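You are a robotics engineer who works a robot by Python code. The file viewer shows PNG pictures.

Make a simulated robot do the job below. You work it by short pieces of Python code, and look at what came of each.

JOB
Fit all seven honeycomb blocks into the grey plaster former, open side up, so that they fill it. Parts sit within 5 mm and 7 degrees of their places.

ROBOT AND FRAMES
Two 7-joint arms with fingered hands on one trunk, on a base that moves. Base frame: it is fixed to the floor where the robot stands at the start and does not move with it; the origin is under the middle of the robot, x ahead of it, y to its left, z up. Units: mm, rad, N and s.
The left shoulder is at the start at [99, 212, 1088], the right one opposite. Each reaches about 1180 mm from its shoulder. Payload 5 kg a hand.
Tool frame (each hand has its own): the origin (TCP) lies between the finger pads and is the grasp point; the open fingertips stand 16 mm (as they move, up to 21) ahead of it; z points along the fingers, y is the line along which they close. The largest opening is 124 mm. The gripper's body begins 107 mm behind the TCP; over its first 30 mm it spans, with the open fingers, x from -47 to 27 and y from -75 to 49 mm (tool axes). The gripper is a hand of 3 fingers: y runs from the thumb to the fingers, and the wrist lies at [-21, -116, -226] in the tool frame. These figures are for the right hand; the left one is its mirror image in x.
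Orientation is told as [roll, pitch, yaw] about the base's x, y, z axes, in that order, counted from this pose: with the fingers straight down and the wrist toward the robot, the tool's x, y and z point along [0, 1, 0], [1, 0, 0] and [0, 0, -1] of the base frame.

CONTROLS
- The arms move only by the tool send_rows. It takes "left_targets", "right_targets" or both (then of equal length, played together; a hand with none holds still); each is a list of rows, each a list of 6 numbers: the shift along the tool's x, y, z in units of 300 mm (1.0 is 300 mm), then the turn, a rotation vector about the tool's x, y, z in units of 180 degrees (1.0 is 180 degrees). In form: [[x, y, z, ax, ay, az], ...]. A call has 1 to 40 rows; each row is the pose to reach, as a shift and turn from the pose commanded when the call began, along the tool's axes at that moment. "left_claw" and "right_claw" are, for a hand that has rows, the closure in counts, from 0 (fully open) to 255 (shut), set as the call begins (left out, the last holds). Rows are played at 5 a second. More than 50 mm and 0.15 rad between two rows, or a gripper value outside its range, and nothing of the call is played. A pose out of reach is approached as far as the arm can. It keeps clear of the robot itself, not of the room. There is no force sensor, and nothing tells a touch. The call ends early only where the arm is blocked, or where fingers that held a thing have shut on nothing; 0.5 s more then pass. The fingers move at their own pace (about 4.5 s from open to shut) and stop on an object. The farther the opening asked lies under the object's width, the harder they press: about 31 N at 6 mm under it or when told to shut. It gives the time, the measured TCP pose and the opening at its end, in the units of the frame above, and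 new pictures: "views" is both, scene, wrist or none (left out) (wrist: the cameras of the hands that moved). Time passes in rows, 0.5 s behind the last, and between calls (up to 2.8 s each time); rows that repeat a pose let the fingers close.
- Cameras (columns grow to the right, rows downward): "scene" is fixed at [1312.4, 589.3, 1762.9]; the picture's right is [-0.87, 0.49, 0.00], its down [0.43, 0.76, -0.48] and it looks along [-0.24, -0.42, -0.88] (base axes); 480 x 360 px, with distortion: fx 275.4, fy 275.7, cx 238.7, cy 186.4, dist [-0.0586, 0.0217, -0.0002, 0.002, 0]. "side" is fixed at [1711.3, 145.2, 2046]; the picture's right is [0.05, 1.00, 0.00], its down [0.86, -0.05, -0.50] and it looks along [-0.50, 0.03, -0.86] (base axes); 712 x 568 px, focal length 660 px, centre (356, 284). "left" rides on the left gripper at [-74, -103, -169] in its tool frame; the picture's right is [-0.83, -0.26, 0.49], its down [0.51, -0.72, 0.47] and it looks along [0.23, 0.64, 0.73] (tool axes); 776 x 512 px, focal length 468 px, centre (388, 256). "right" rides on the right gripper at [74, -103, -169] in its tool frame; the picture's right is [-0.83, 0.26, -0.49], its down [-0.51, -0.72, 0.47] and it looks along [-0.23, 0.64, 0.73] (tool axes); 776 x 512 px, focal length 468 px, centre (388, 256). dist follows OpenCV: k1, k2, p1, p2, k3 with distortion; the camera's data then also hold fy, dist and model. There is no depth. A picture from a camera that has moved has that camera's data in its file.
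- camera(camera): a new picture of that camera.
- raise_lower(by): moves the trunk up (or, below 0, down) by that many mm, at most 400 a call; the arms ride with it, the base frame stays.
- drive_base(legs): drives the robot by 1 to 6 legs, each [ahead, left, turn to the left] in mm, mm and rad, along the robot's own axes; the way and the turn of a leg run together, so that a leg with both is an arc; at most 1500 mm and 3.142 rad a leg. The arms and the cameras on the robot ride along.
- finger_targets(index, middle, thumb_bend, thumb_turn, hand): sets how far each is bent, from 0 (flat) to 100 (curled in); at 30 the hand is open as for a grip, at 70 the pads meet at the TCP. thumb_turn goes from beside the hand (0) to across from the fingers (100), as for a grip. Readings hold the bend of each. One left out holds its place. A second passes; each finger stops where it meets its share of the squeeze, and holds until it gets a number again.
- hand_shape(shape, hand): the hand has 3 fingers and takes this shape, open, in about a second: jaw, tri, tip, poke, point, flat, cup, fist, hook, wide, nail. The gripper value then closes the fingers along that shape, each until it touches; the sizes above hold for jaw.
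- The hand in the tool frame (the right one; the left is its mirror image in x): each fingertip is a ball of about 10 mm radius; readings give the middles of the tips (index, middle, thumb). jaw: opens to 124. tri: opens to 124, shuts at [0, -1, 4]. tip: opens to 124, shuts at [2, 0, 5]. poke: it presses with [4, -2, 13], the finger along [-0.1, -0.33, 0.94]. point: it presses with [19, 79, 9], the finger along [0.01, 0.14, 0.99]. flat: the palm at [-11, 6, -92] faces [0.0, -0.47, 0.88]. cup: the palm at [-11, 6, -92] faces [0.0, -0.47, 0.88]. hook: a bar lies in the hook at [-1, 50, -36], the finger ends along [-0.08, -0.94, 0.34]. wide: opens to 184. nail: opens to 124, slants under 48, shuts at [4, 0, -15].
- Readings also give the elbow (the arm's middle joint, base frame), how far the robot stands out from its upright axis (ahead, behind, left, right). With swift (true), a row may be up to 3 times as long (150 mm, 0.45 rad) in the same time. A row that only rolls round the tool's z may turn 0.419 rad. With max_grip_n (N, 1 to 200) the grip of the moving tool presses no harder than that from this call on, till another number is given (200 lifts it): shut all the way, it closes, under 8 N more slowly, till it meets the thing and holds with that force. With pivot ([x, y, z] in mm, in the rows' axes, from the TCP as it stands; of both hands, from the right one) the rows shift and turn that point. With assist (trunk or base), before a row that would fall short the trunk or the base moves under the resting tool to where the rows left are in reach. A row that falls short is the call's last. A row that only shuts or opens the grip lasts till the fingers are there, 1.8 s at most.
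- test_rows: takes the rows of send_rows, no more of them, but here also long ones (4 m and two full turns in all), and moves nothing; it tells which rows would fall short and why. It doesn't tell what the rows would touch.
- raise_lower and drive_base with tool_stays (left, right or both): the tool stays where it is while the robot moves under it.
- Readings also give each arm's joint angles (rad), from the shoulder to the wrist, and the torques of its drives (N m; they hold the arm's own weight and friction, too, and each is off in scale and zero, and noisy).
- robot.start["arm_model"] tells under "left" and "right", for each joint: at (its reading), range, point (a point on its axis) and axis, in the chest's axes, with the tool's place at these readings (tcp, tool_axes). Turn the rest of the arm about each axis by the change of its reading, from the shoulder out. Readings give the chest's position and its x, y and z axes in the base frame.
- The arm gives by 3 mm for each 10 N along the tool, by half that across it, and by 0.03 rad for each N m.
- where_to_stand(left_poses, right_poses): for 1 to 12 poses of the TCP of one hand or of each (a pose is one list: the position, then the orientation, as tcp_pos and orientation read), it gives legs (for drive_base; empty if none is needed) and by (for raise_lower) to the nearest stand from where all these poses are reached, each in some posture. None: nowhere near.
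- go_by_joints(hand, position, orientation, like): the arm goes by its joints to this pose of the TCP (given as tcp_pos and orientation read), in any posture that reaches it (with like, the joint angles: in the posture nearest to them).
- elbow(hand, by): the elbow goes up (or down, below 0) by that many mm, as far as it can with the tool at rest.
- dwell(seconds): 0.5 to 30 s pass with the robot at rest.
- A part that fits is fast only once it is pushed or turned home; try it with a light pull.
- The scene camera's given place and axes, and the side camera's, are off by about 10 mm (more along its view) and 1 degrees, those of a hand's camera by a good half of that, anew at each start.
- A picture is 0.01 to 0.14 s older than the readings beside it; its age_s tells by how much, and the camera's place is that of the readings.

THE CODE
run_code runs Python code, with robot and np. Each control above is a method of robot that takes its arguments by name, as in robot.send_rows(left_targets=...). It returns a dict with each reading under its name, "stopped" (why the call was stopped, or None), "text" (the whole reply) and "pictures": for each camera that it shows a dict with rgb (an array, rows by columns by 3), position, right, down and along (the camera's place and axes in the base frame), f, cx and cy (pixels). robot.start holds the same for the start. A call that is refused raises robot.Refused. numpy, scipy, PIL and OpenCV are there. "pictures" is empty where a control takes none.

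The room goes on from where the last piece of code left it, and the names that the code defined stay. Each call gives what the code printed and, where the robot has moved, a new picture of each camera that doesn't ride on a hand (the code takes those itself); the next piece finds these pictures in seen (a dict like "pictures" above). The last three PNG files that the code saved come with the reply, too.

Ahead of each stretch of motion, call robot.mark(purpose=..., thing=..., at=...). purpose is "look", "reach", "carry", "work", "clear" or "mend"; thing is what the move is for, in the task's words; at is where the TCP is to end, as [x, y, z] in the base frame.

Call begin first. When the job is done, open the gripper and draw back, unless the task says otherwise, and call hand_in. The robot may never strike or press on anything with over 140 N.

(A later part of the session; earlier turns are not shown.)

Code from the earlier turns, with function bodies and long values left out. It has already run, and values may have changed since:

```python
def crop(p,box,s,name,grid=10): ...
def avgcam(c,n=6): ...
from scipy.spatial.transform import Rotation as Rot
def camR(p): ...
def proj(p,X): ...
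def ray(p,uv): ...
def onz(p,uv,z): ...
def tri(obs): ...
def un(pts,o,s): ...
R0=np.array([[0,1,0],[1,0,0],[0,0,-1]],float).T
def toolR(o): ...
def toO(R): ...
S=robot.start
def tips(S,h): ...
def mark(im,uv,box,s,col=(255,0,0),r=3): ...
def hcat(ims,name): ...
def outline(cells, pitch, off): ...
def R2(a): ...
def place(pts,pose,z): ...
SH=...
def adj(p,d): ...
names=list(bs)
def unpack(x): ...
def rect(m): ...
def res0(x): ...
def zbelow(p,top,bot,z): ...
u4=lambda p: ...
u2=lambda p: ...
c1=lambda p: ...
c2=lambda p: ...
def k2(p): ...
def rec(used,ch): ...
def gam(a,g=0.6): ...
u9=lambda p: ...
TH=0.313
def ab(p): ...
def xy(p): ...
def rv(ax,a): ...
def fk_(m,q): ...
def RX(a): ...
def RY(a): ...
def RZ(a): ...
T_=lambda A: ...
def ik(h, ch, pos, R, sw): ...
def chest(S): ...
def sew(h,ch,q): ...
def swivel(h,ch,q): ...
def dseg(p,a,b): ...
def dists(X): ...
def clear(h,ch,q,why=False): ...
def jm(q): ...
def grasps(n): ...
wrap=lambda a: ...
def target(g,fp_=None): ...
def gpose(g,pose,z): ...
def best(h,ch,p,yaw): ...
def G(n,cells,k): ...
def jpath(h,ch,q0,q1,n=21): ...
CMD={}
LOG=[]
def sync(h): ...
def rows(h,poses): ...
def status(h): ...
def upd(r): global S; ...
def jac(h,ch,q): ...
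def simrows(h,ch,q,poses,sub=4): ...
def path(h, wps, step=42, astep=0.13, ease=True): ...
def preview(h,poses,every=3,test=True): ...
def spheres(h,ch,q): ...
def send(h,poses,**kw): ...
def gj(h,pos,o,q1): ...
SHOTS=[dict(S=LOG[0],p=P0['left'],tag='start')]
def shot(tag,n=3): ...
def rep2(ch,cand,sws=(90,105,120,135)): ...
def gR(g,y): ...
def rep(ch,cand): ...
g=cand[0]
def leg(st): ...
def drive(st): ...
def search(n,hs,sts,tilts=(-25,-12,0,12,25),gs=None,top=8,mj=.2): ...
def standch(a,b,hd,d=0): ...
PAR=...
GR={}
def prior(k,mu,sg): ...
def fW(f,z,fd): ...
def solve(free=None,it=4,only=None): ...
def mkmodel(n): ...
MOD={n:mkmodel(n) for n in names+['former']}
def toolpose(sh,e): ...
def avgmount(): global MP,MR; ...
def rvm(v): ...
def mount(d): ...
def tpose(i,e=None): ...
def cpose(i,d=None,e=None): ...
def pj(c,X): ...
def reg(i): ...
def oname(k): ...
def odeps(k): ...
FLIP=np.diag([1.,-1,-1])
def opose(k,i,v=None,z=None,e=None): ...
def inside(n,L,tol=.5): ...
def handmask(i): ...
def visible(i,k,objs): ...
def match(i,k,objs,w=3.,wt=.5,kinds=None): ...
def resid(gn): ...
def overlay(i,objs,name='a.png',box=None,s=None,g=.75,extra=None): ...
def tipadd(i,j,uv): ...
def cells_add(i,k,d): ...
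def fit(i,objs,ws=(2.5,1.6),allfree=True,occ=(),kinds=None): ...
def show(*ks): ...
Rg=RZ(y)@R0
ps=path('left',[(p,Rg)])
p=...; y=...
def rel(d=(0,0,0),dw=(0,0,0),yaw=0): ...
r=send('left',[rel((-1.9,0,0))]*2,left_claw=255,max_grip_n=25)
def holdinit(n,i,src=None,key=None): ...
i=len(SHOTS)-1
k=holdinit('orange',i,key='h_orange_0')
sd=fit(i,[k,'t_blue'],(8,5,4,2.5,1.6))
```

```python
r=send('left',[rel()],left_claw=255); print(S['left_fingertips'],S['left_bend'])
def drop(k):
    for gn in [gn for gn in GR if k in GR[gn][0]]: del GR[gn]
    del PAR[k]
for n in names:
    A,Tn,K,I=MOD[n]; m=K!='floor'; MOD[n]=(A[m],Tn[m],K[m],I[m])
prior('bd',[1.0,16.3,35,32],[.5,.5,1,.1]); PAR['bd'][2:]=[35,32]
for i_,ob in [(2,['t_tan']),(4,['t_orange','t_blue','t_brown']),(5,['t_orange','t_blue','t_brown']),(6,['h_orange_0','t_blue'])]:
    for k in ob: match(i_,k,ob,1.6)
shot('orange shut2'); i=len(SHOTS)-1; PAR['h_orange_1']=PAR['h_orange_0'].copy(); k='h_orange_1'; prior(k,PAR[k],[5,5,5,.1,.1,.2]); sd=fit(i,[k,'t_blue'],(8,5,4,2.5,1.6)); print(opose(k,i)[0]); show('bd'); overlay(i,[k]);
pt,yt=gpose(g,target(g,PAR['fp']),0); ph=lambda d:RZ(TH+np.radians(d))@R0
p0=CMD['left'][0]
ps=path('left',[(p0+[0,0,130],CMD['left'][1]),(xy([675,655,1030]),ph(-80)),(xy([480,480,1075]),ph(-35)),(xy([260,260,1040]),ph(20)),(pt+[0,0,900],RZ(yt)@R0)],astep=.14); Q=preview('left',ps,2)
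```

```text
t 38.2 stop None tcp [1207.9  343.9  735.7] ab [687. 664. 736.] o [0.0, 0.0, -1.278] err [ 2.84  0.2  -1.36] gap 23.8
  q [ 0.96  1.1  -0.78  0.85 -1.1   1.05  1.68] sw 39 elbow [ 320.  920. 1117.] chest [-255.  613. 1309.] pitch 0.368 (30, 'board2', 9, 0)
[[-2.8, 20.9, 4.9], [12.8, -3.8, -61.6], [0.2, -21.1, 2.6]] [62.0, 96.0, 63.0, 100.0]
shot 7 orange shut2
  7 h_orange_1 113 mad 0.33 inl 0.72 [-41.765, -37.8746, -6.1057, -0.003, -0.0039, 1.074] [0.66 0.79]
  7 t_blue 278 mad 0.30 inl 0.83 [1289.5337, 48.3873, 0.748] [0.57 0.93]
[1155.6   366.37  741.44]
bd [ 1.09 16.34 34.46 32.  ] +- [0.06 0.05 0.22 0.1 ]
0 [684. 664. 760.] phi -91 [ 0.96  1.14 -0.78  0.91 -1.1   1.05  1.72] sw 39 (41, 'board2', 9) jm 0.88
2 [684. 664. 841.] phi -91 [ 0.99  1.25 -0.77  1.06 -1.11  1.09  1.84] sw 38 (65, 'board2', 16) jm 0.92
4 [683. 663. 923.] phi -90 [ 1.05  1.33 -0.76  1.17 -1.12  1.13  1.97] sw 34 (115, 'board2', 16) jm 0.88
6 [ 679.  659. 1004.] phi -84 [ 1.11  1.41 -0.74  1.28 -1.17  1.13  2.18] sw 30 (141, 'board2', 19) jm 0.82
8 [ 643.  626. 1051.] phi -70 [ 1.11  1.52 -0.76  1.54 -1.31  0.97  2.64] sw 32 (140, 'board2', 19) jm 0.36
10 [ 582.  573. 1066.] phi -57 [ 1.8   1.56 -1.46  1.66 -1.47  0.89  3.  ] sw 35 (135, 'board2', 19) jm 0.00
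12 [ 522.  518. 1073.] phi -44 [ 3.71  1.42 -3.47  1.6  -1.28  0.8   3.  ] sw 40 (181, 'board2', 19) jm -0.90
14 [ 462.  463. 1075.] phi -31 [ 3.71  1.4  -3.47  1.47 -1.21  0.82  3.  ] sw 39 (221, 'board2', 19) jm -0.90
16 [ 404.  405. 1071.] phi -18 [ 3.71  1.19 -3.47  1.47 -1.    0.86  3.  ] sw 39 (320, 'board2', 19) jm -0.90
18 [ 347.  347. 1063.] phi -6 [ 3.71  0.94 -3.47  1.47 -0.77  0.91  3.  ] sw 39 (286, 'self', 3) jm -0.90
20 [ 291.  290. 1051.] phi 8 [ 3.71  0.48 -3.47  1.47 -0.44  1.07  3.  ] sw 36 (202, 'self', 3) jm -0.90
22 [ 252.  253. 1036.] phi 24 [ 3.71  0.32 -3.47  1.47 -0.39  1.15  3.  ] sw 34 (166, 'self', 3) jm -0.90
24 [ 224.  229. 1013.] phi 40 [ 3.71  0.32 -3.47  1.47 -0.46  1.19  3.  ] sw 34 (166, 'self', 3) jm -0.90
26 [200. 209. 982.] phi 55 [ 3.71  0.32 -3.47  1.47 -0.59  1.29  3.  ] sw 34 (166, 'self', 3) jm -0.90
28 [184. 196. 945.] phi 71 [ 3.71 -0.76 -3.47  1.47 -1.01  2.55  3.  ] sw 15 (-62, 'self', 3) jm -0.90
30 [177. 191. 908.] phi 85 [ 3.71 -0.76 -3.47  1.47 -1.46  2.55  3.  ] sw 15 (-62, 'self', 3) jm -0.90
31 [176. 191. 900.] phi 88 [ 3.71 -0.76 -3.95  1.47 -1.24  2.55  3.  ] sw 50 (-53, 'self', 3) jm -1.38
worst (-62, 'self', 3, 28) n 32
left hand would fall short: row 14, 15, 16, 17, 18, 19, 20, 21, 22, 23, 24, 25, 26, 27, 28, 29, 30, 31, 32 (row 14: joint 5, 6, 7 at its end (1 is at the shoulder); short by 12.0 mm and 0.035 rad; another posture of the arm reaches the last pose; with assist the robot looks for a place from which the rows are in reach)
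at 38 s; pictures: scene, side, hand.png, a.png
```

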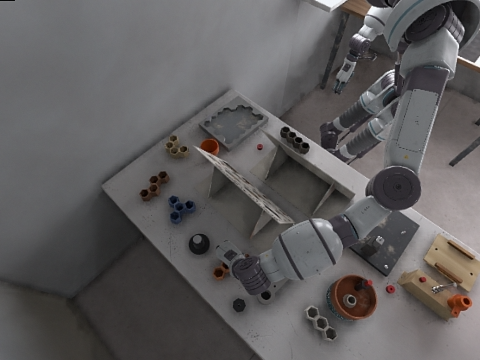

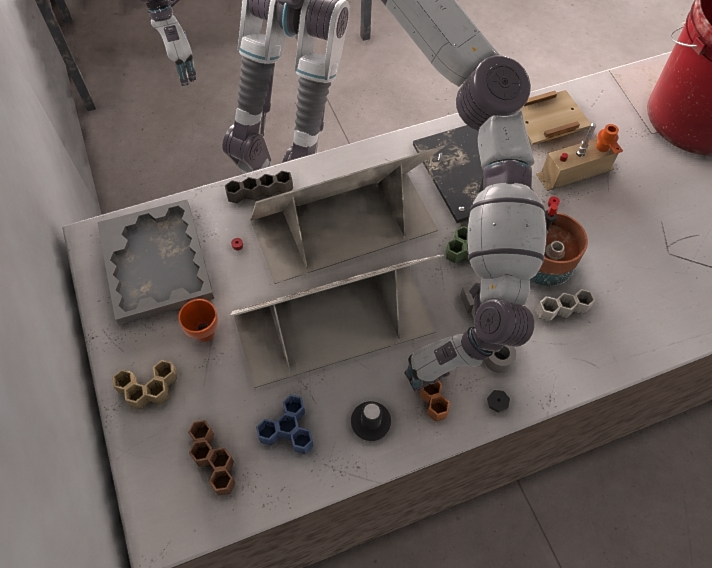

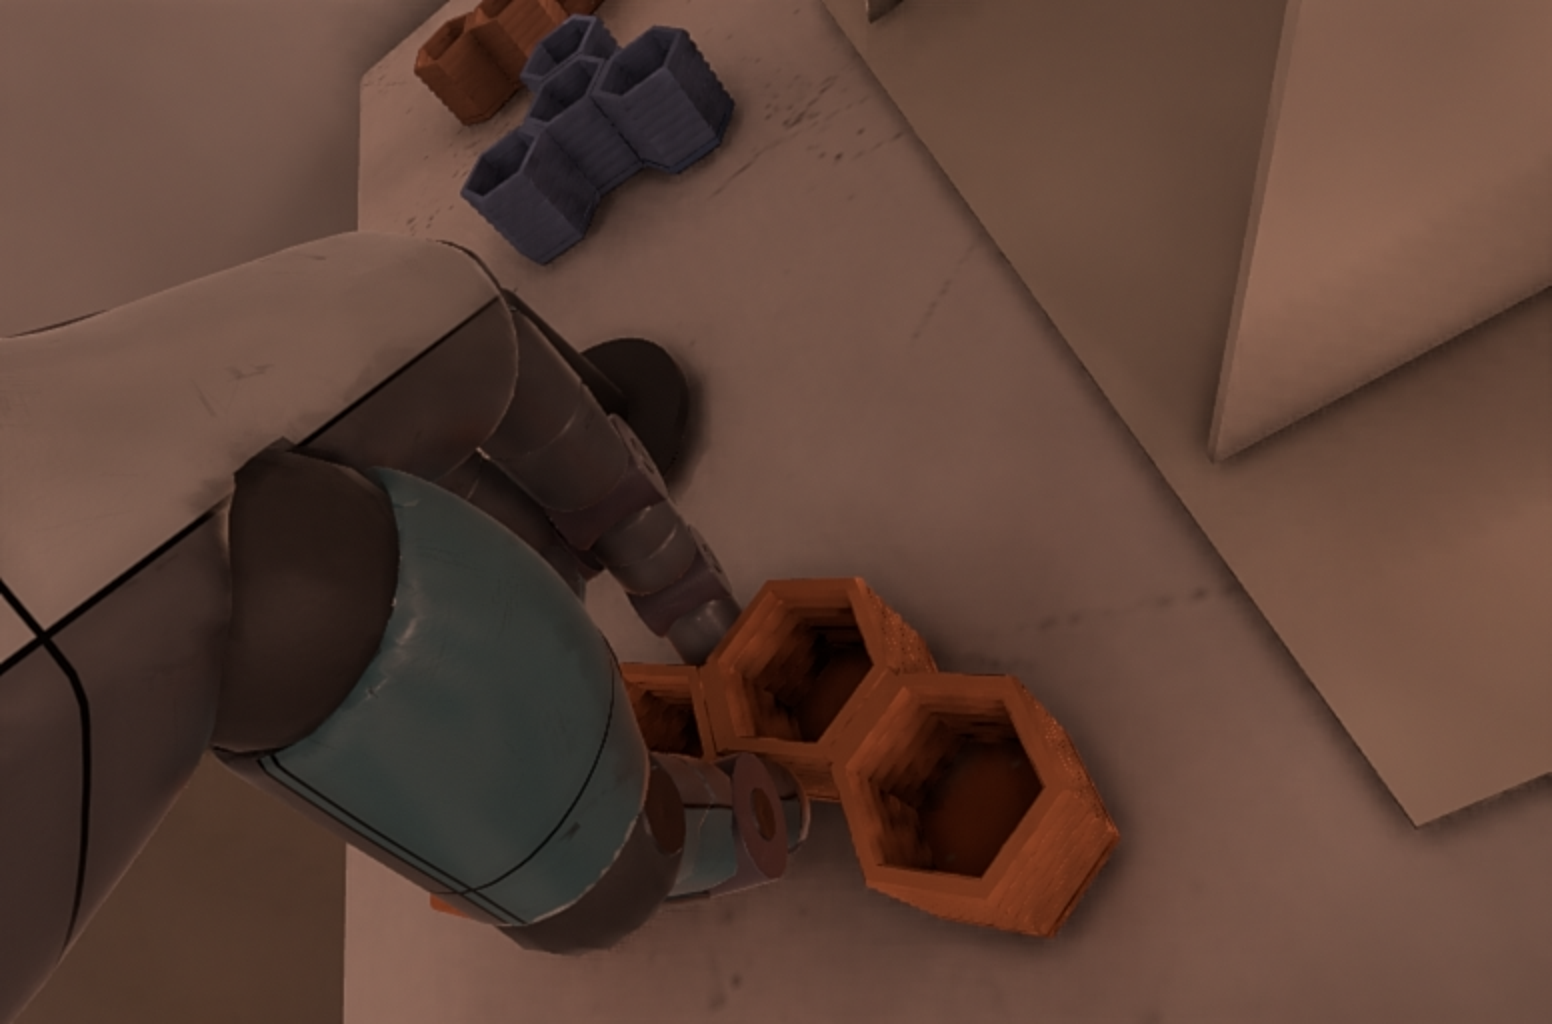

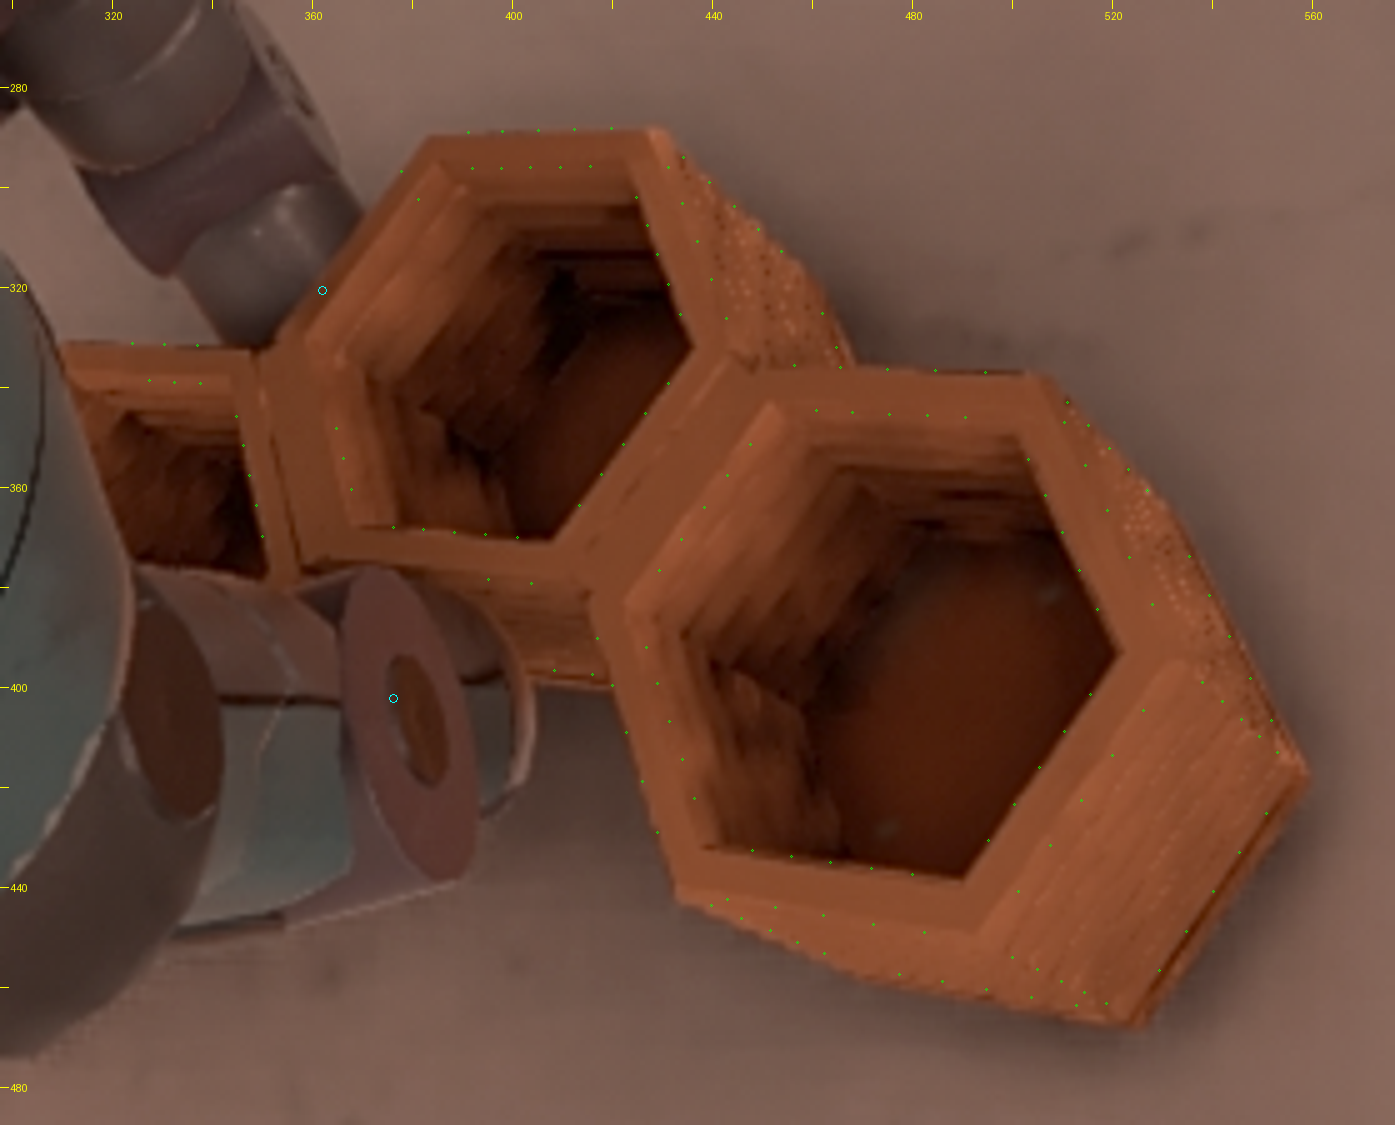

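```python
ch=chest(S)
ps=path('left',[(p0+[0,0,130],CMD['left'][1]),(xy([675,660,1030]),ph(-95)),(xy([480,480,1075]),ph(-135)),(xy([250,240,1040]),ph(-190)),(pt+[0,0,900],ph(-240))],astep=.14); Q=preview('left',ps,3)
pl=path('left',[(p0+[0,0,130],CMD['left'][1]),(xy([670,660,1070]),ph(-95))]); Ql=preview('left',pl,5)
for z in (1030,950,880):
  for sw in (115,130,145):
    q1=ik('left',ch,pt+[0,0,z],RZ(yt)@R0,np.radians(sw))[1,0]; print(z,sw,q1,'%.2f'%jm(q1),end=' '); Qj,E,Pt,Rt=jpath('left',ch,Ql[-1],q1,41)
    Qd=simrows('left',ch,q1,[(pt+[0,0,zz],RZ(yt)@R0) for zz in np.linspace(z,747,8)])
    print('    tilt',np.degrees(np.arccos(-Rt[:,2,2].clip(-1,1))).max().round(),'tcp clear',min(v.min() for v in dists(Pt).values()).round(),'down',Qd[-1],clear('left',ch,Qd,True))
```

```text
0 [684. 664. 760.] phi -91 [ 0.96  1.14 -0.78  0.91 -1.1   1.05  1.72] sw 39 (41, 'board2', 9) jm 0.88
3 [684. 664. 883.] phi -91 [ 1.02  1.29 -0.76  1.11 -1.11  1.12  1.89] sw 36 (87, 'board2', 16) jm 0.89
6 [ 679.  662. 1005.] phi -94 [ 1.15  1.36 -0.73  1.2  -1.15  1.27  2.  ] sw 26 (142, 'board2', 18) jm 0.74
9 [ 607.  600. 1061.] phi -109 [ 1.22  1.35 -0.71  1.38 -1.16  1.42  1.99] sw 22 (125, 'board2', 18) jm 0.59
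12 [ 518.  516. 1073.] phi -127 [ 1.28  1.25 -0.73  1.55 -1.17  1.53  1.98] sw 22 (125, 'board2', 18) jm 0.48
15 [ 431.  429. 1073.] phi -145 [ 1.36  1.08 -0.77  1.64 -1.2   1.64  1.94] sw 27 (123, 'board1', 5) jm 0.36
18 [ 348.  339. 1064.] phi -162 [ 1.43  0.86 -0.85  1.65 -1.24  1.74  1.89] sw 42 (101, 'board1', 5) jm 0.27
21 [ 266.  254. 1046.] phi 176 [ 1.49  0.62 -0.95  1.57 -1.27  1.85  1.73] sw 65 (82, 'board1', 5) jm 0.15
24 [ 216.  213. 1008.] phi 153 [ 1.51  0.45 -1.06  1.49 -1.33  1.99  1.44] sw 81 (65, 'board1', 5) jm 0.02
27 [183. 192. 933.] phi 129 [ 1.56  0.36 -1.3   1.41 -1.39  2.01  1.06] sw 97 (49, 'wall', 11) jm 0.00
29 [176. 191. 900.] phi 120 [ 1.57  0.33 -1.38  1.39 -1.44  2.01  0.9 ] sw 101 (40, 'wall', 11) jm 0.00
worst (40, 'wall', 11, 29) n 30
every row is in reach
0 [684. 664. 758.] phi -91 [ 0.96  1.14 -0.78  0.91 -1.1   1.05  1.72] sw 39 (41, 'board2', 9) jm 0.88
5 [681. 664. 949.] phi -92 [ 1.08  1.34 -0.75  1.18 -1.13  1.18  1.96] sw 32 (127, 'board2', 18) jm 0.82
9 [ 670.  660. 1070.] phi -95 [ 1.23  1.38 -0.7   1.24 -1.18  1.37  2.06] sw 19 (174, 'board2', 18) jm 0.64
worst (41, 'board2', 9, 0) n 10
every row is in reach
1030 115 [ 1.72  0.3  -1.36  1.53 -1.47  2.28  0.54] -0.27 clear (33, 'board2', 18, 12) dev 100.0 minz 970.0
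    tilt 6.0 tcp clear 6.0 down [ 1.13  0.13 -1.    1.27 -2.4   2.28  0.09] (-8, 'board1', 5, 5)
1030 130 [ 1.9   0.31 -1.61  1.53 -1.32  2.1   0.5 ] -0.09 clear (36, 'wall', 11, 40) dev 100.0 minz 980.0
    tilt 8.0 tcp clear 12.0 down [ 1.33  0.21 -1.35  1.27 -2.01  2.1   0.25] (-6, 'board1', 5, 7)
1030 145 [ 2.08  0.28 -1.86  1.53 -1.16  1.92  0.43] 0.09 clear (36, 'wall', 11, 40) dev 105.0 minz 989.0
    tilt 11.0 tcp clear 17.0 down [ 1.74  0.17 -2.03  1.27 -1.41  1.66  0.31] (36, 'wall', 11, 7)
950 115 [ 1.69  0.3  -1.49  1.5  -1.53  2.15  0.47] -0.14 clear (2, 'board2', 19, 16) dev 99.0 minz 923.0
    tilt 6.0 tcp clear 4.0 down [ 1.28  0.2  -1.25  1.27 -2.1   2.15  0.22] (-7, 'board1', 5, 7)
950 130 [ 1.87  0.29 -1.74  1.5  -1.36  1.97  0.45] 0.04 clear (10, 'board2', 19, 16) dev 99.0 minz 935.0
    tilt 8.0 tcp clear 4.0 down [ 1.65  0.2  -1.86  1.27 -1.55  1.77  0.33] (36, 'wall', 11, 7)
950 145 [ 2.04  0.24 -1.98  1.5  -1.19  1.79  0.39] 0.22 clear (16, 'board2', 19, 15) dev 103.0 minz 943.0
    tilt 11.0 tcp clear 5.0 down [ 1.78  0.15 -2.1   1.27 -1.35  1.62  0.31] (36, 'wall', 11, 7)
880 115 [ 1.65  0.29 -1.58  1.45 -1.58  2.05  0.42] -0.04 clear (-18, 'board2', 19, 17) dev 99.0 minz 871.0
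    tilt 6.0 tcp clear 1.0 down [ 1.38  0.22 -1.43  1.27 -1.93  2.05  0.28] (1, 'board1', 5, 7)
880 130 [ 1.82  0.26 -1.83  1.45 -1.4   1.87  0.41] 0.14 clear (-14, 'board2', 19, 15) dev 98.0 minz 878.0
    tilt 8.0 tcp clear 4.0 down [ 1.67  0.19 -1.91  1.27 -1.51  1.74  0.32] (36, 'wall', 11, 7)
880 145 [ 1.98  0.2  -2.07  1.45 -1.22  1.7   0.36] 0.31 clear (-12, 'board2', 19, 14) dev 100.0 minz 880.0
    tilt 10.0 tcp clear 1.0 down [ 1.81  0.13 -2.14  1.27 -1.31  1.59  0.3 ] (36, 'wall', 11, 7)
at 38 s; pictures: scene, side
```

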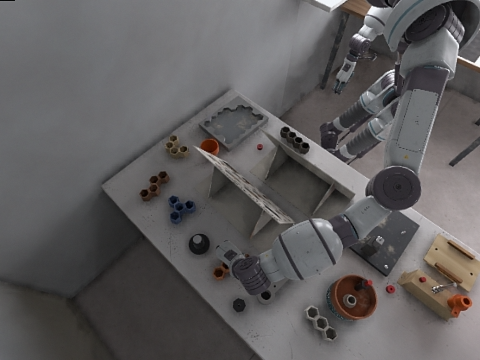

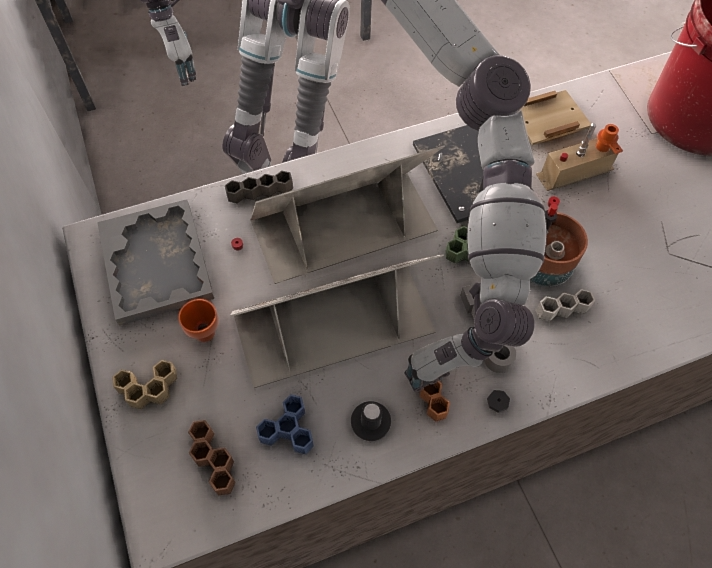

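```python
ps=path('left',[(p0+[0,0,130],CMD['left'][1]),(xy([675,660,1030]),ph(-95)),(xy([480,480,1075]),ph(-135)),(xy([290,290,1060]),ph(-170)),(xy([235,240,1020]),ph(-185))],astep=.14); Q=preview('left',ps,6)
q1=ik('left',ch,pt+[0,0,860],RZ(yt)@R0,np.radians(140))[1,0]; Qj,E,Pt,Rt=jpath('left',ch,Q[-1],q1); print(ab(Pt).round()[::4])
robot.mark(purpose='carry',thing='orange honeycomb block',at=(pt+[0,0,747]).tolist())
r=send('left',ps); print(S['left_fingertips']); shot('orange over former');
```

```text
0 [684. 664. 759.] phi -91 [ 0.96  1.14 -0.78  0.91 -1.1   1.05  1.72] sw 39 (41, 'board2', 9) jm 0.88
6 [ 679.  662. 1002.] phi -93 [ 1.15  1.36 -0.73  1.2  -1.15  1.27  2.  ] sw 26 (141, 'board2', 18) jm 0.74
12 [ 522.  520. 1073.] phi -127 [ 1.28  1.25 -0.73  1.54 -1.17  1.53  1.97] sw 22 (124, 'board2', 18) jm 0.48
18 [ 350.  349. 1068.] phi -158 [ 1.41  0.9  -0.84  1.68 -1.24  1.69  1.95] sw 40 (104, 'board1', 5) jm 0.32
23 [ 235.  240. 1020.] phi 175 [ 1.47  0.58 -0.98  1.59 -1.3   1.82  1.74] sw 71 (65, 'board1', 5) jm 0.19
worst (41, 'board2', 9, 0) n 24
every row is in reach
clear (36, 'wall', 11, 20) dev 47.0 minz 860.0
[[ 235.  240. 1020.]
 [ 197.  209.  984.]
 [ 168.  190.  948.]
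 [ 152.  181.  913.]
 [ 154.  182.  882.]
 [ 176.  191.  860.]]
t 43.5 stop None tcp [ 913.9 -201.  1020. ] ab [ 239.  236. 1020.] o [0.002, -0.002, -2.91] err [ 5.22 -2.7   0.  ] gap 22.1
  q [ 1.52  0.6  -1.06  1.58 -1.26  1.77  1.72] sw 74 elbow [ 356.  638. 1147.] chest [-254.  613. 1310.] pitch 0.368 (87, 'board1', 5, 0)
[[-1.0, 19.8, 5.3], [13.2, -2.7, -71.2], [-0.7, -19.7, 3.3]]
shot 8 orange over former
at 44 s; pictures: scene, side, hand.png
```

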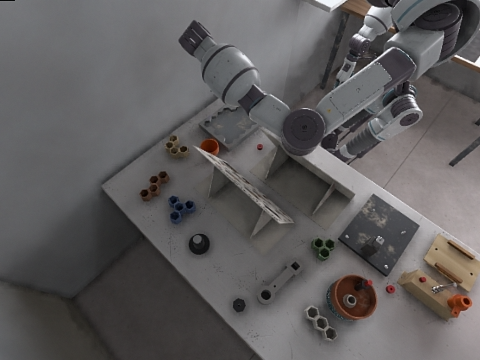

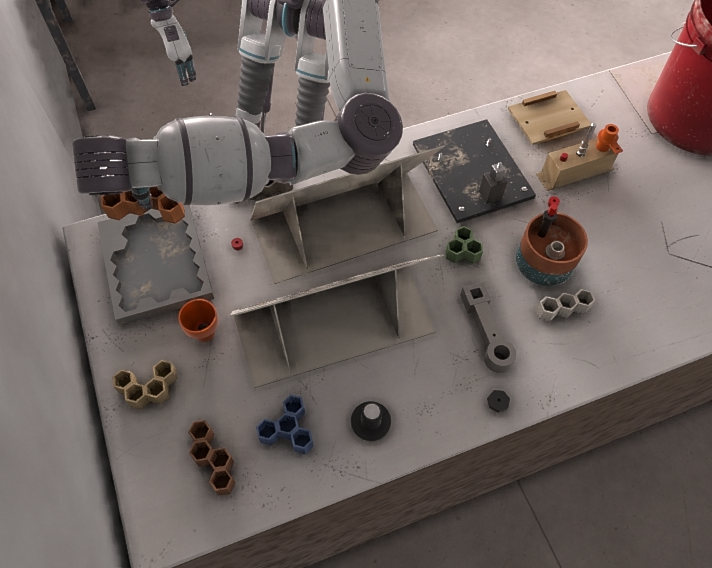

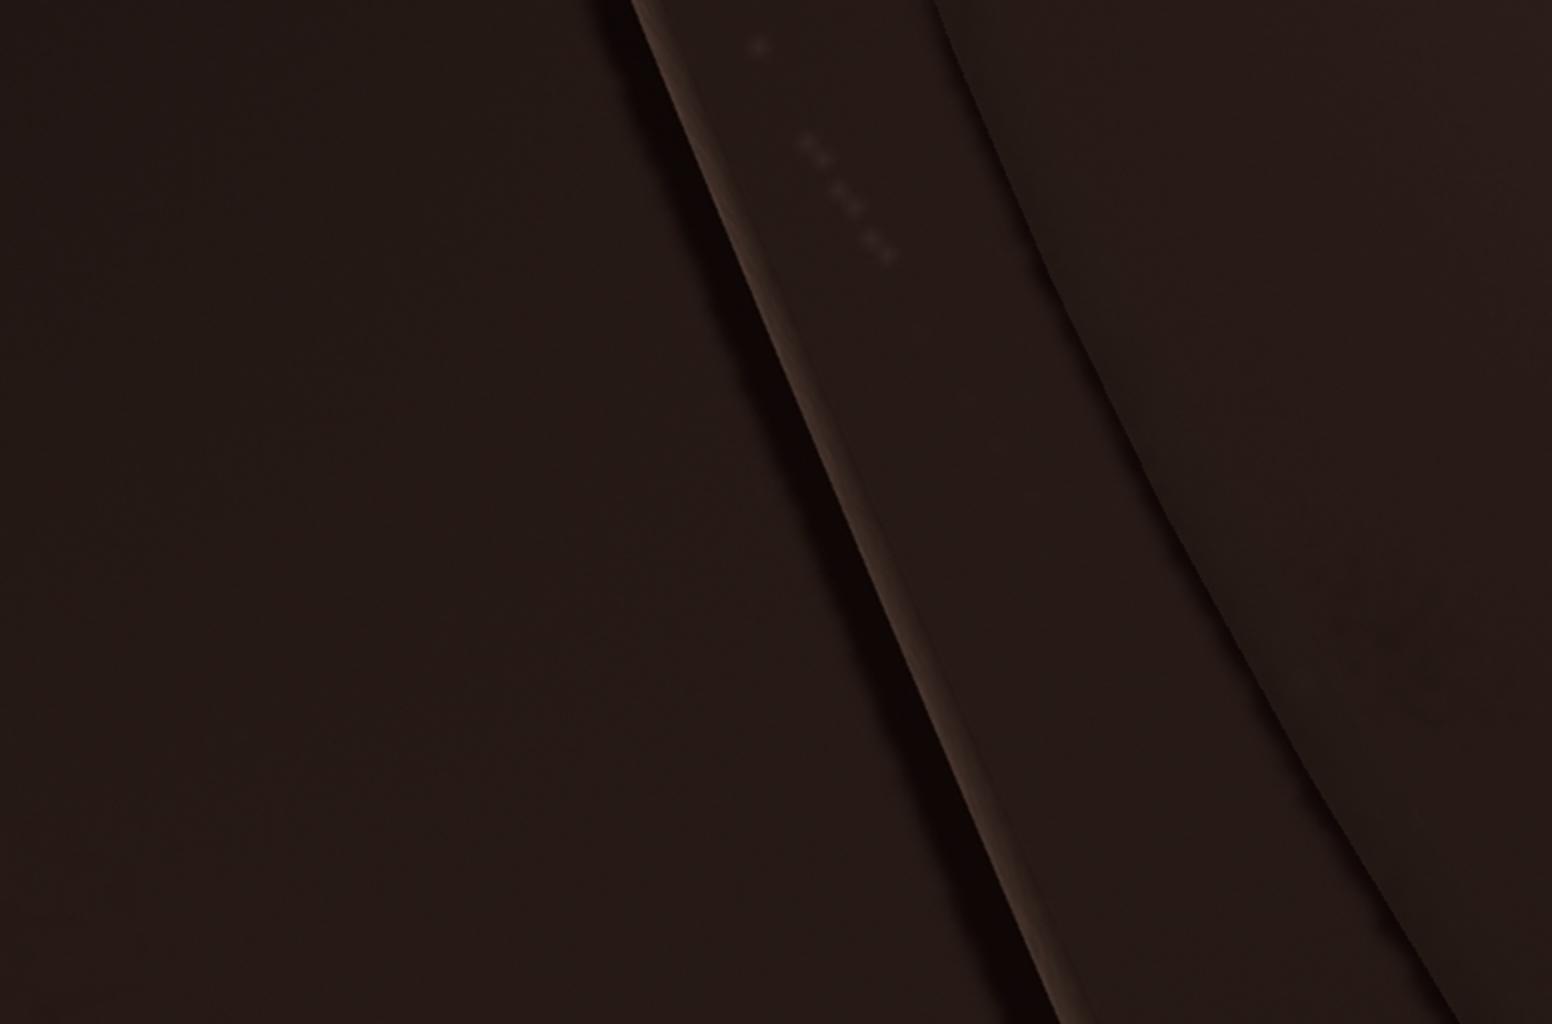

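```python
for l in LOG[-4:]: print(l['left_joint angles'],l['left_joint torques'])
print(S['text'])
def camclear(q):
    S_,E,W,Pt,Rt=sew('left',(np.zeros(3),np.eye(3)),q); c=Pt+Rt@np.array([-74,-103,-169.])-W; f=(E-W); f/=np.linalg.norm(f,axis=1)[:,None]
    q=np.atleast_2d(q); f=(RY(-q[:,0])@RX(q[:,1])@RZ(q[:,2])@RY(-q[:,3]))[:,:,2]
    t=np.maximum((c*f).sum(1),0); return np.linalg.norm(c-t[:,None]*f,axis=1)
print(camclear(Q).round()); q0=np.array(S['left_joint angles']); print(camclear(q0))
Qj,E,Pt,Rt=jpath('left',chest(S),q0,q1); print(camclear(Qj).round())
hcat([crop(gam(seen['side']['rgb'],.8),(60,100,220,240),5,None),crop(gam(seen['scene']['rgb'],.8),(160,5,280,125),6,None)],'a.png')
```

```text
[0.97, 1.093, -0.778, 0.838, -1.101, 1.059, 1.676] [25.28, 32.44, 10.21, 0.84, 0.72, -0.59, 0.18]
[0.962, 1.101, -0.778, 0.855, -1.1, 1.051, 1.682] [25.96, 32.33, 10.73, 0.33, 0.84, -0.47, 0.13]
[0.962, 1.101, -0.778, 0.855, -1.1, 1.051, 1.682] [25.29, 32.66, 10.78, 0.44, 0.82, -0.52, 0.12]
[1.517, 0.602, -1.058, 1.58, -1.26, 1.77, 1.721] [43.13, 2.99, 14.79, 2.93, 0.99, -0.69, 0.21]
t: 43.5
left_tcp_pos: [913.9, -201.0, 1020.0]
left_orientation: [0.002, -0.002, -2.91]
left_finger_gap: 22.1
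left_shape: tip
left_bend: [63.0, 100.0, 63.0, 100.0]
left_fingertips: [[-1.0, 19.8, 5.3], [13.2, -2.7, -71.2], [-0.7, -19.7, 3.3]]
left_joint angles: [1.517, 0.602, -1.058, 1.58, -1.26, 1.77, 1.721]
left_joint torques: [43.13, 2.99, 14.79, 2.93, 0.99, -0.69, 0.21]
left_elbow: [900.9, 217.7, 1147.2]
right_tcp_pos: [144.7, -259.5, 632.5]
right_orientation: [0.003, 0.204, 0.302]
right_finger_gap: 40.0
right_shape: jaw
right_bend: [56.0, 56.0, 57.0, 100.0]
right_fingertips: [[8.2, 30.3, 4.3], [-15.3, 31.0, 5.1], [-0.2, -32.0, 4.0]]
right_joint angles: [-1.035, 0.791, 0.026, 2.239, 0.401, -0.367, -0.326]
right_joint torques: [-19.66, 3.54, 2.06, 11.51, 0.05, 0.95, 0.01]
right_elbow: [-204.5, -335.5, 1208.7]
left joints allow a turn about the tool's z of: [4.712, -1.222]
trunk travel left (down, up): [-489.0, 74.0]
robot x, y, heading: [297.3, 20.7, -0.497]
stands out: [816.0, 366.0, 552.0, 648.0]
chest position: [328.1, 5.9, 1309.6]
chest axes: [[0.8211, -0.4434, -0.3594], [0.4752, 0.8799, 0.0], [0.3162, -0.1708, 0.9332]]
[95. 94. 93. 91. 89. 85. 81. 76. 72. 68. 65. 62. 59. 55. 52. 50. 48. 45. 43. 40. 36. 31. 29. 28.]
[33.69]
clear (36, 'wall', 11, 20) dev 40.0 minz 861.0
[ 34.  36.  40.  44.  49.  54.  59.  64.  69.  74.  79.  83.  88.  92.  95.  99. 102. 104. 106. 108. 110.]
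at 44 s; pictures: a.png
```

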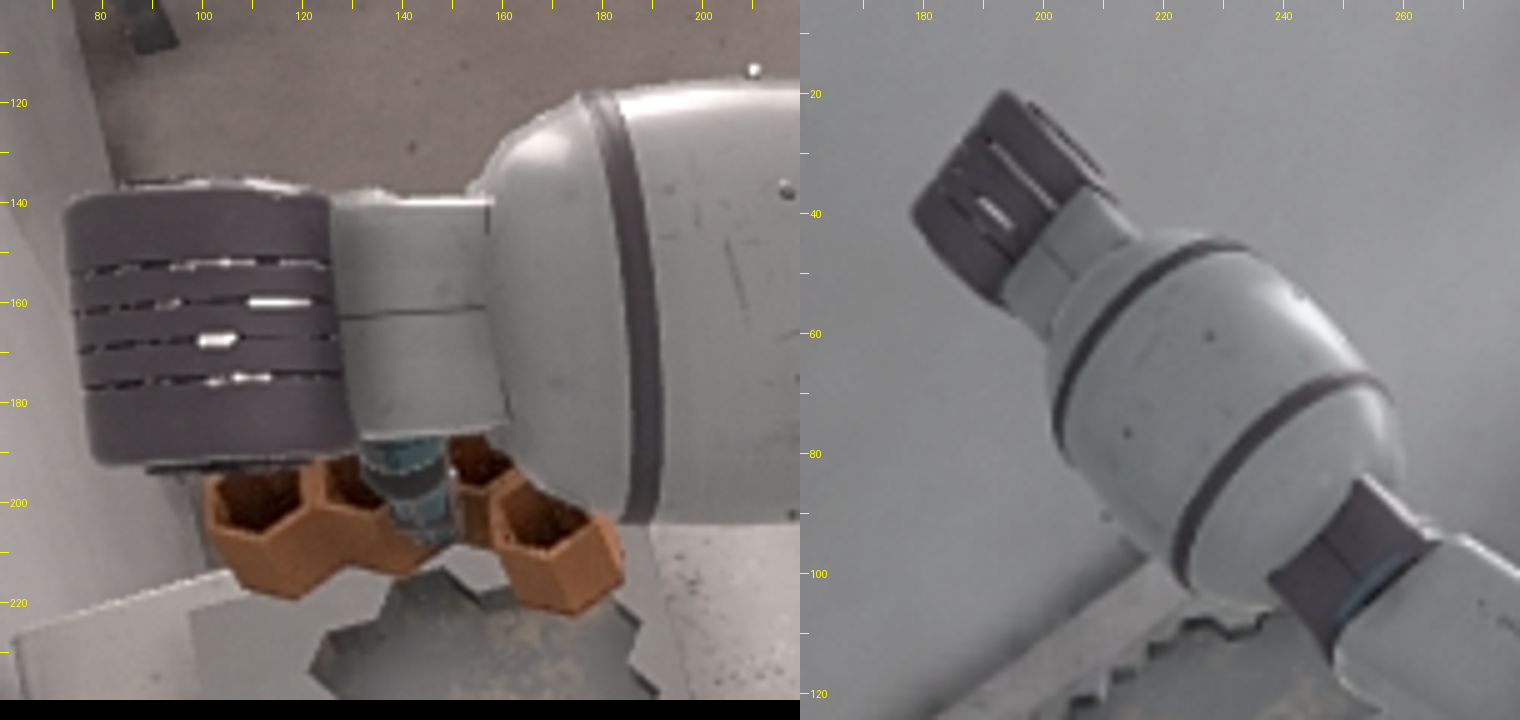

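```python
SHOTS[8]['bad']=True
r=gj('left',pt+[0,0,860],toO(RZ(yt)@R0),q1); print(S['left_fingertips'])
shot('orange hover former'); i=len(SHOTS)-1
def newhold(k,src): PAR[k]=PAR[src].copy(); prior(k,PAR[k],[5,5,5,.1,.1,.2]); return k
k=newhold('h_orange_2','h_orange_1'); reg(i); overlay(i,[k,'fp'],'b.png');
```

```text
t 46.1 stop None tcp [ 867.8 -263.5  860. ] ab [176. 191. 860.] o [0.001, -0.001, 1.852] err [-0.25 -0.34  0.  ] gap 21.7
  q [ 1.9   0.22 -1.99  1.42 -1.3   1.74  0.38] sw 138 elbow [ 290.  455. 1267.] chest [-254.  613. 1308.] pitch 0.367 (35, 'wall', 11, 0)
[[-1.0, 19.8, 5.3], [13.2, -2.7, -71.2], [-0.7, -19.7, 3.3]]
shot 9 orange hover former
at 46 s; pictures: scene, side, hand.png, b.png
```

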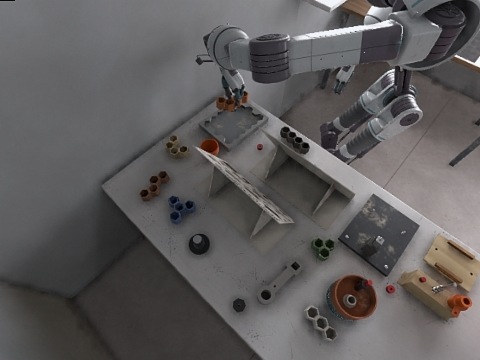

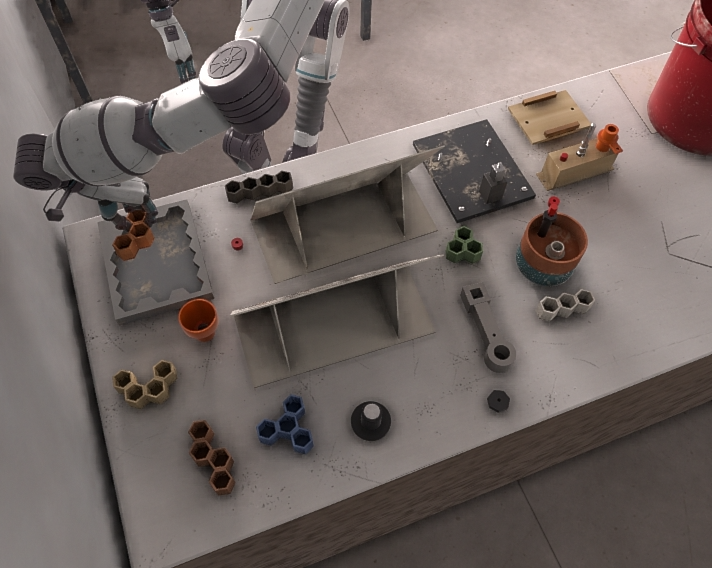

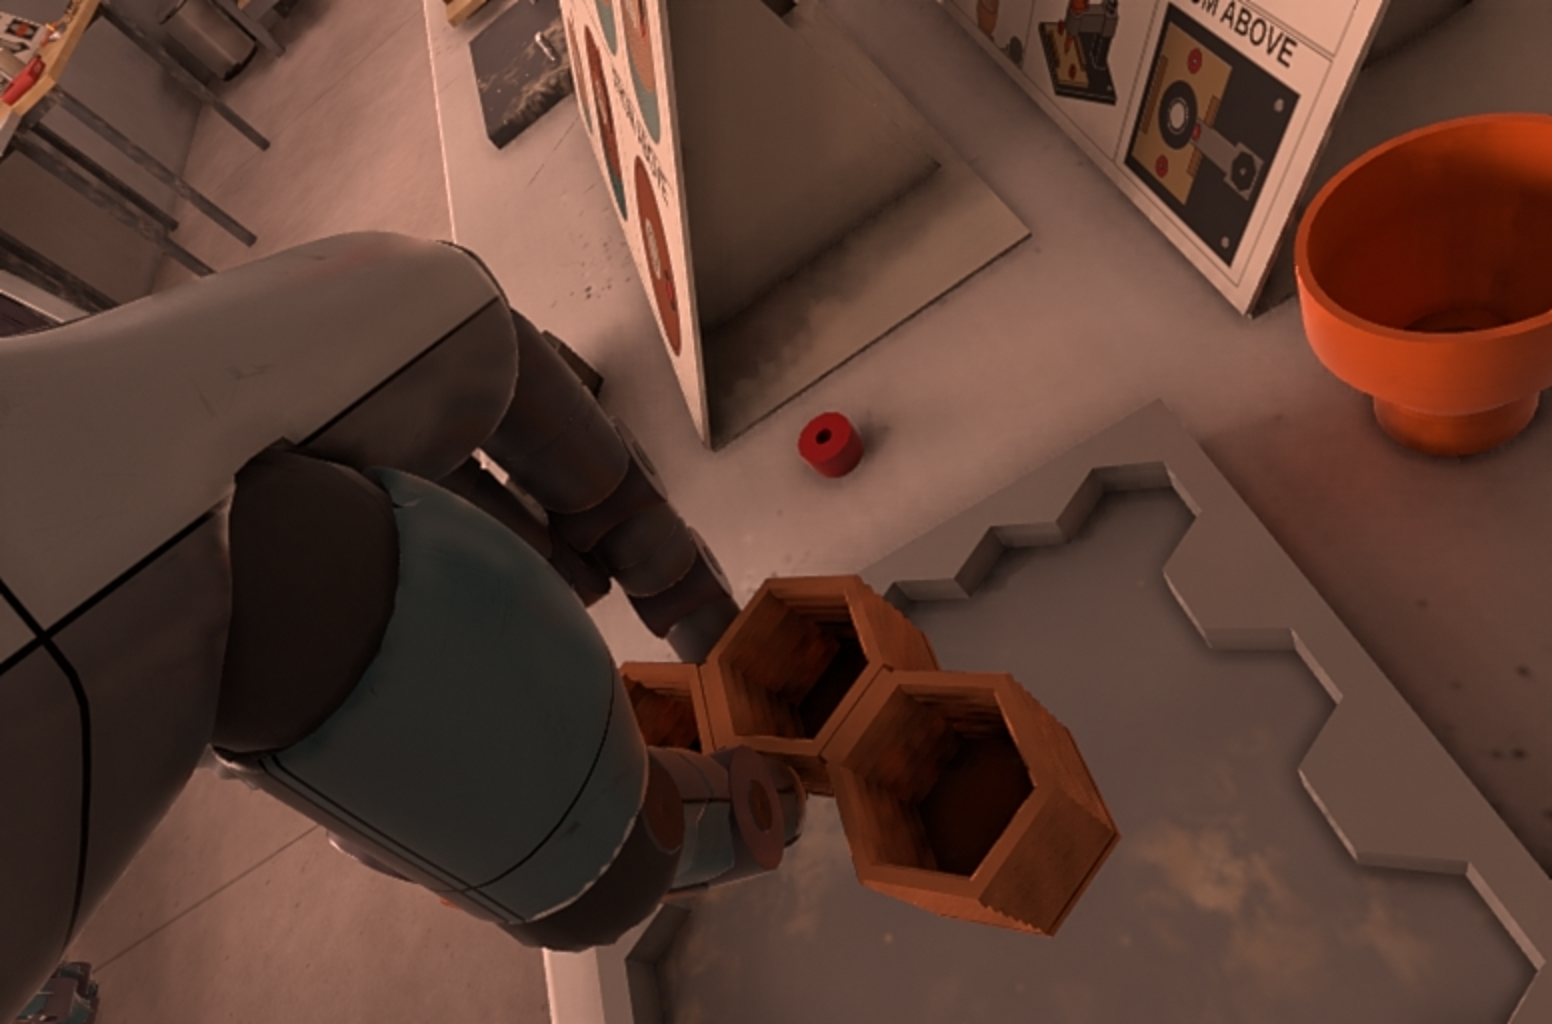

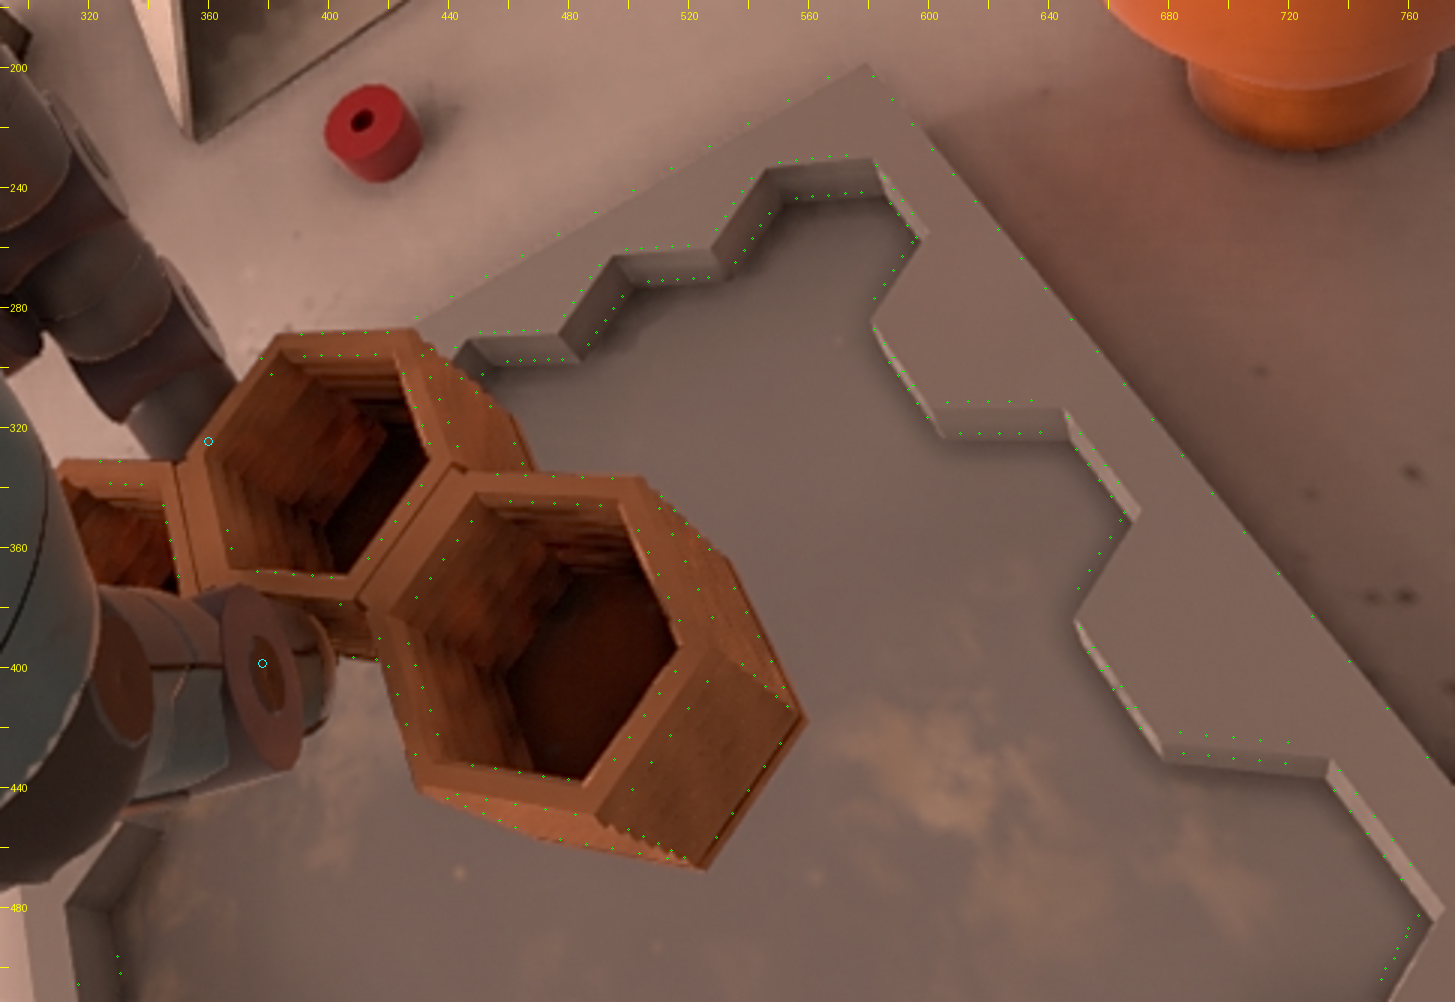

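```python
def goal(i,k,g,up=0,tiltgain=1,tg=None,verbose=True):
    tg=target(g,PAR['fp']) if tg is None else tg; n=oname(k)
    to,Ro=opose(k,i); t,R=tpose(i); cl_=np.r_[SH[n].mean(0)*42,-20]
    dr=Rot.from_matrix(RZ(tg[2])@Ro.T).as_rotvec(); dR=rvm(dr*[tiltgain,tiltgain,1])
    c0=to+Ro@cl_; c1=np.r_[tg[:2],PAR['zp'][0]+up]+RZ(tg[2])@cl_
    if verbose: print('block off (former axes)',(c0-c1)[:2]@R2(PAR['fp'][2]),'height over seat %.1f'%(c0[2]+20-PAR['zp'][0]),'rot deg',np.degrees(dr))
    tn=c1+dR@(t-c0); return (CMD['left'][0]+tn-t,dR@CMD['left'][1])
sd=fit(i,[k,'fp'],(4,3,2.5,1.6,1.6)); show('left','zb','zp','fz','fd','bd','e%d'%i); overlay(i,[k,'fp'])
gl=goal(i,k,g,up=8); print(gl[0],toO(gl[1])); ps=path('left',[gl],step=35); Q=preview('left',ps,2); print(camclear(Q))
print('funnel',ab(onz(dict(position=cpose(i)[0],right=cpose(i)[1][:,0],down=cpose(i)[1][:,1],along=cpose(i)[1][:,2],f=468.3,cx=388,cy=256),u2([(1455,455),(1296,250),(1250,316),(712,450)]),702)))
```

```text
9 h_orange_2 120 mad 0.36 inl 0.72 [-41.3775, -37.4472, -8.9758, 0.0386, -0.028, 1.0827] [0.48 0.51]
  9 fp 169 mad 0.17 inl 0.91 [747.3921, -222.3328, 0.275] [0.47 0.48]
left [ 5.75 -2.45 -3.13  0.23  0.05  0.15] +- [0.52 0.5  0.7  0.07 0.07 0.09]
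zb [741.68] +- [0.69]
zp [752.89] +- [1.7]
fz [730.68] +- [0.7]
fd [  -0.15   17.79   29.    -32.94  243.17   36.35 -181.64] +- [0.12 0.55 1.46 0.53 0.24 0.33 0.56]
bd [ 1.09 16.36 34.17 32.  ] +- [0.05 0.05 0.2  0.1 ]
e9 [-0.05  0.15  0.04  0.06 -0.07  0.46] +- [0.37 0.38 0.38 1.17 1.16 1.09]
block off (former axes) [0.74 0.1 ] height over seat 114.1 rot deg [1.69 2.06 1.65]
[ 867.56 -263.81  754.11] [ 0.03 -0.04  1.88]
0 [176. 191. 844.] phi 88 [ 1.88  0.21 -1.99  1.4  -1.31  1.74  0.37] sw 138 (34, 'wall', 11) jm 0.27
2 [176. 190. 788.] phi 89 [ 1.8   0.18 -2.02  1.3  -1.33  1.71  0.33] sw 136 (29, 'wall', 11) jm 0.30
4 [176. 190. 754.] phi 90 [ 1.75  0.15 -2.04  1.23 -1.34  1.69  0.3 ] sw 135 (26, 'wall', 11) jm 0.32
worst (26, 'wall', 11, 4) n 5
every row is in reach
[109.64 110.09 110.51 110.81 110.95]
funnel [[381.96 232.32 702.  ]
 [401.2  340.3  702.  ]
 [370.83 324.64 702.  ]
 [140.18 435.87 702.  ]]
at 46 s; pictures: scene, side, a.png
```

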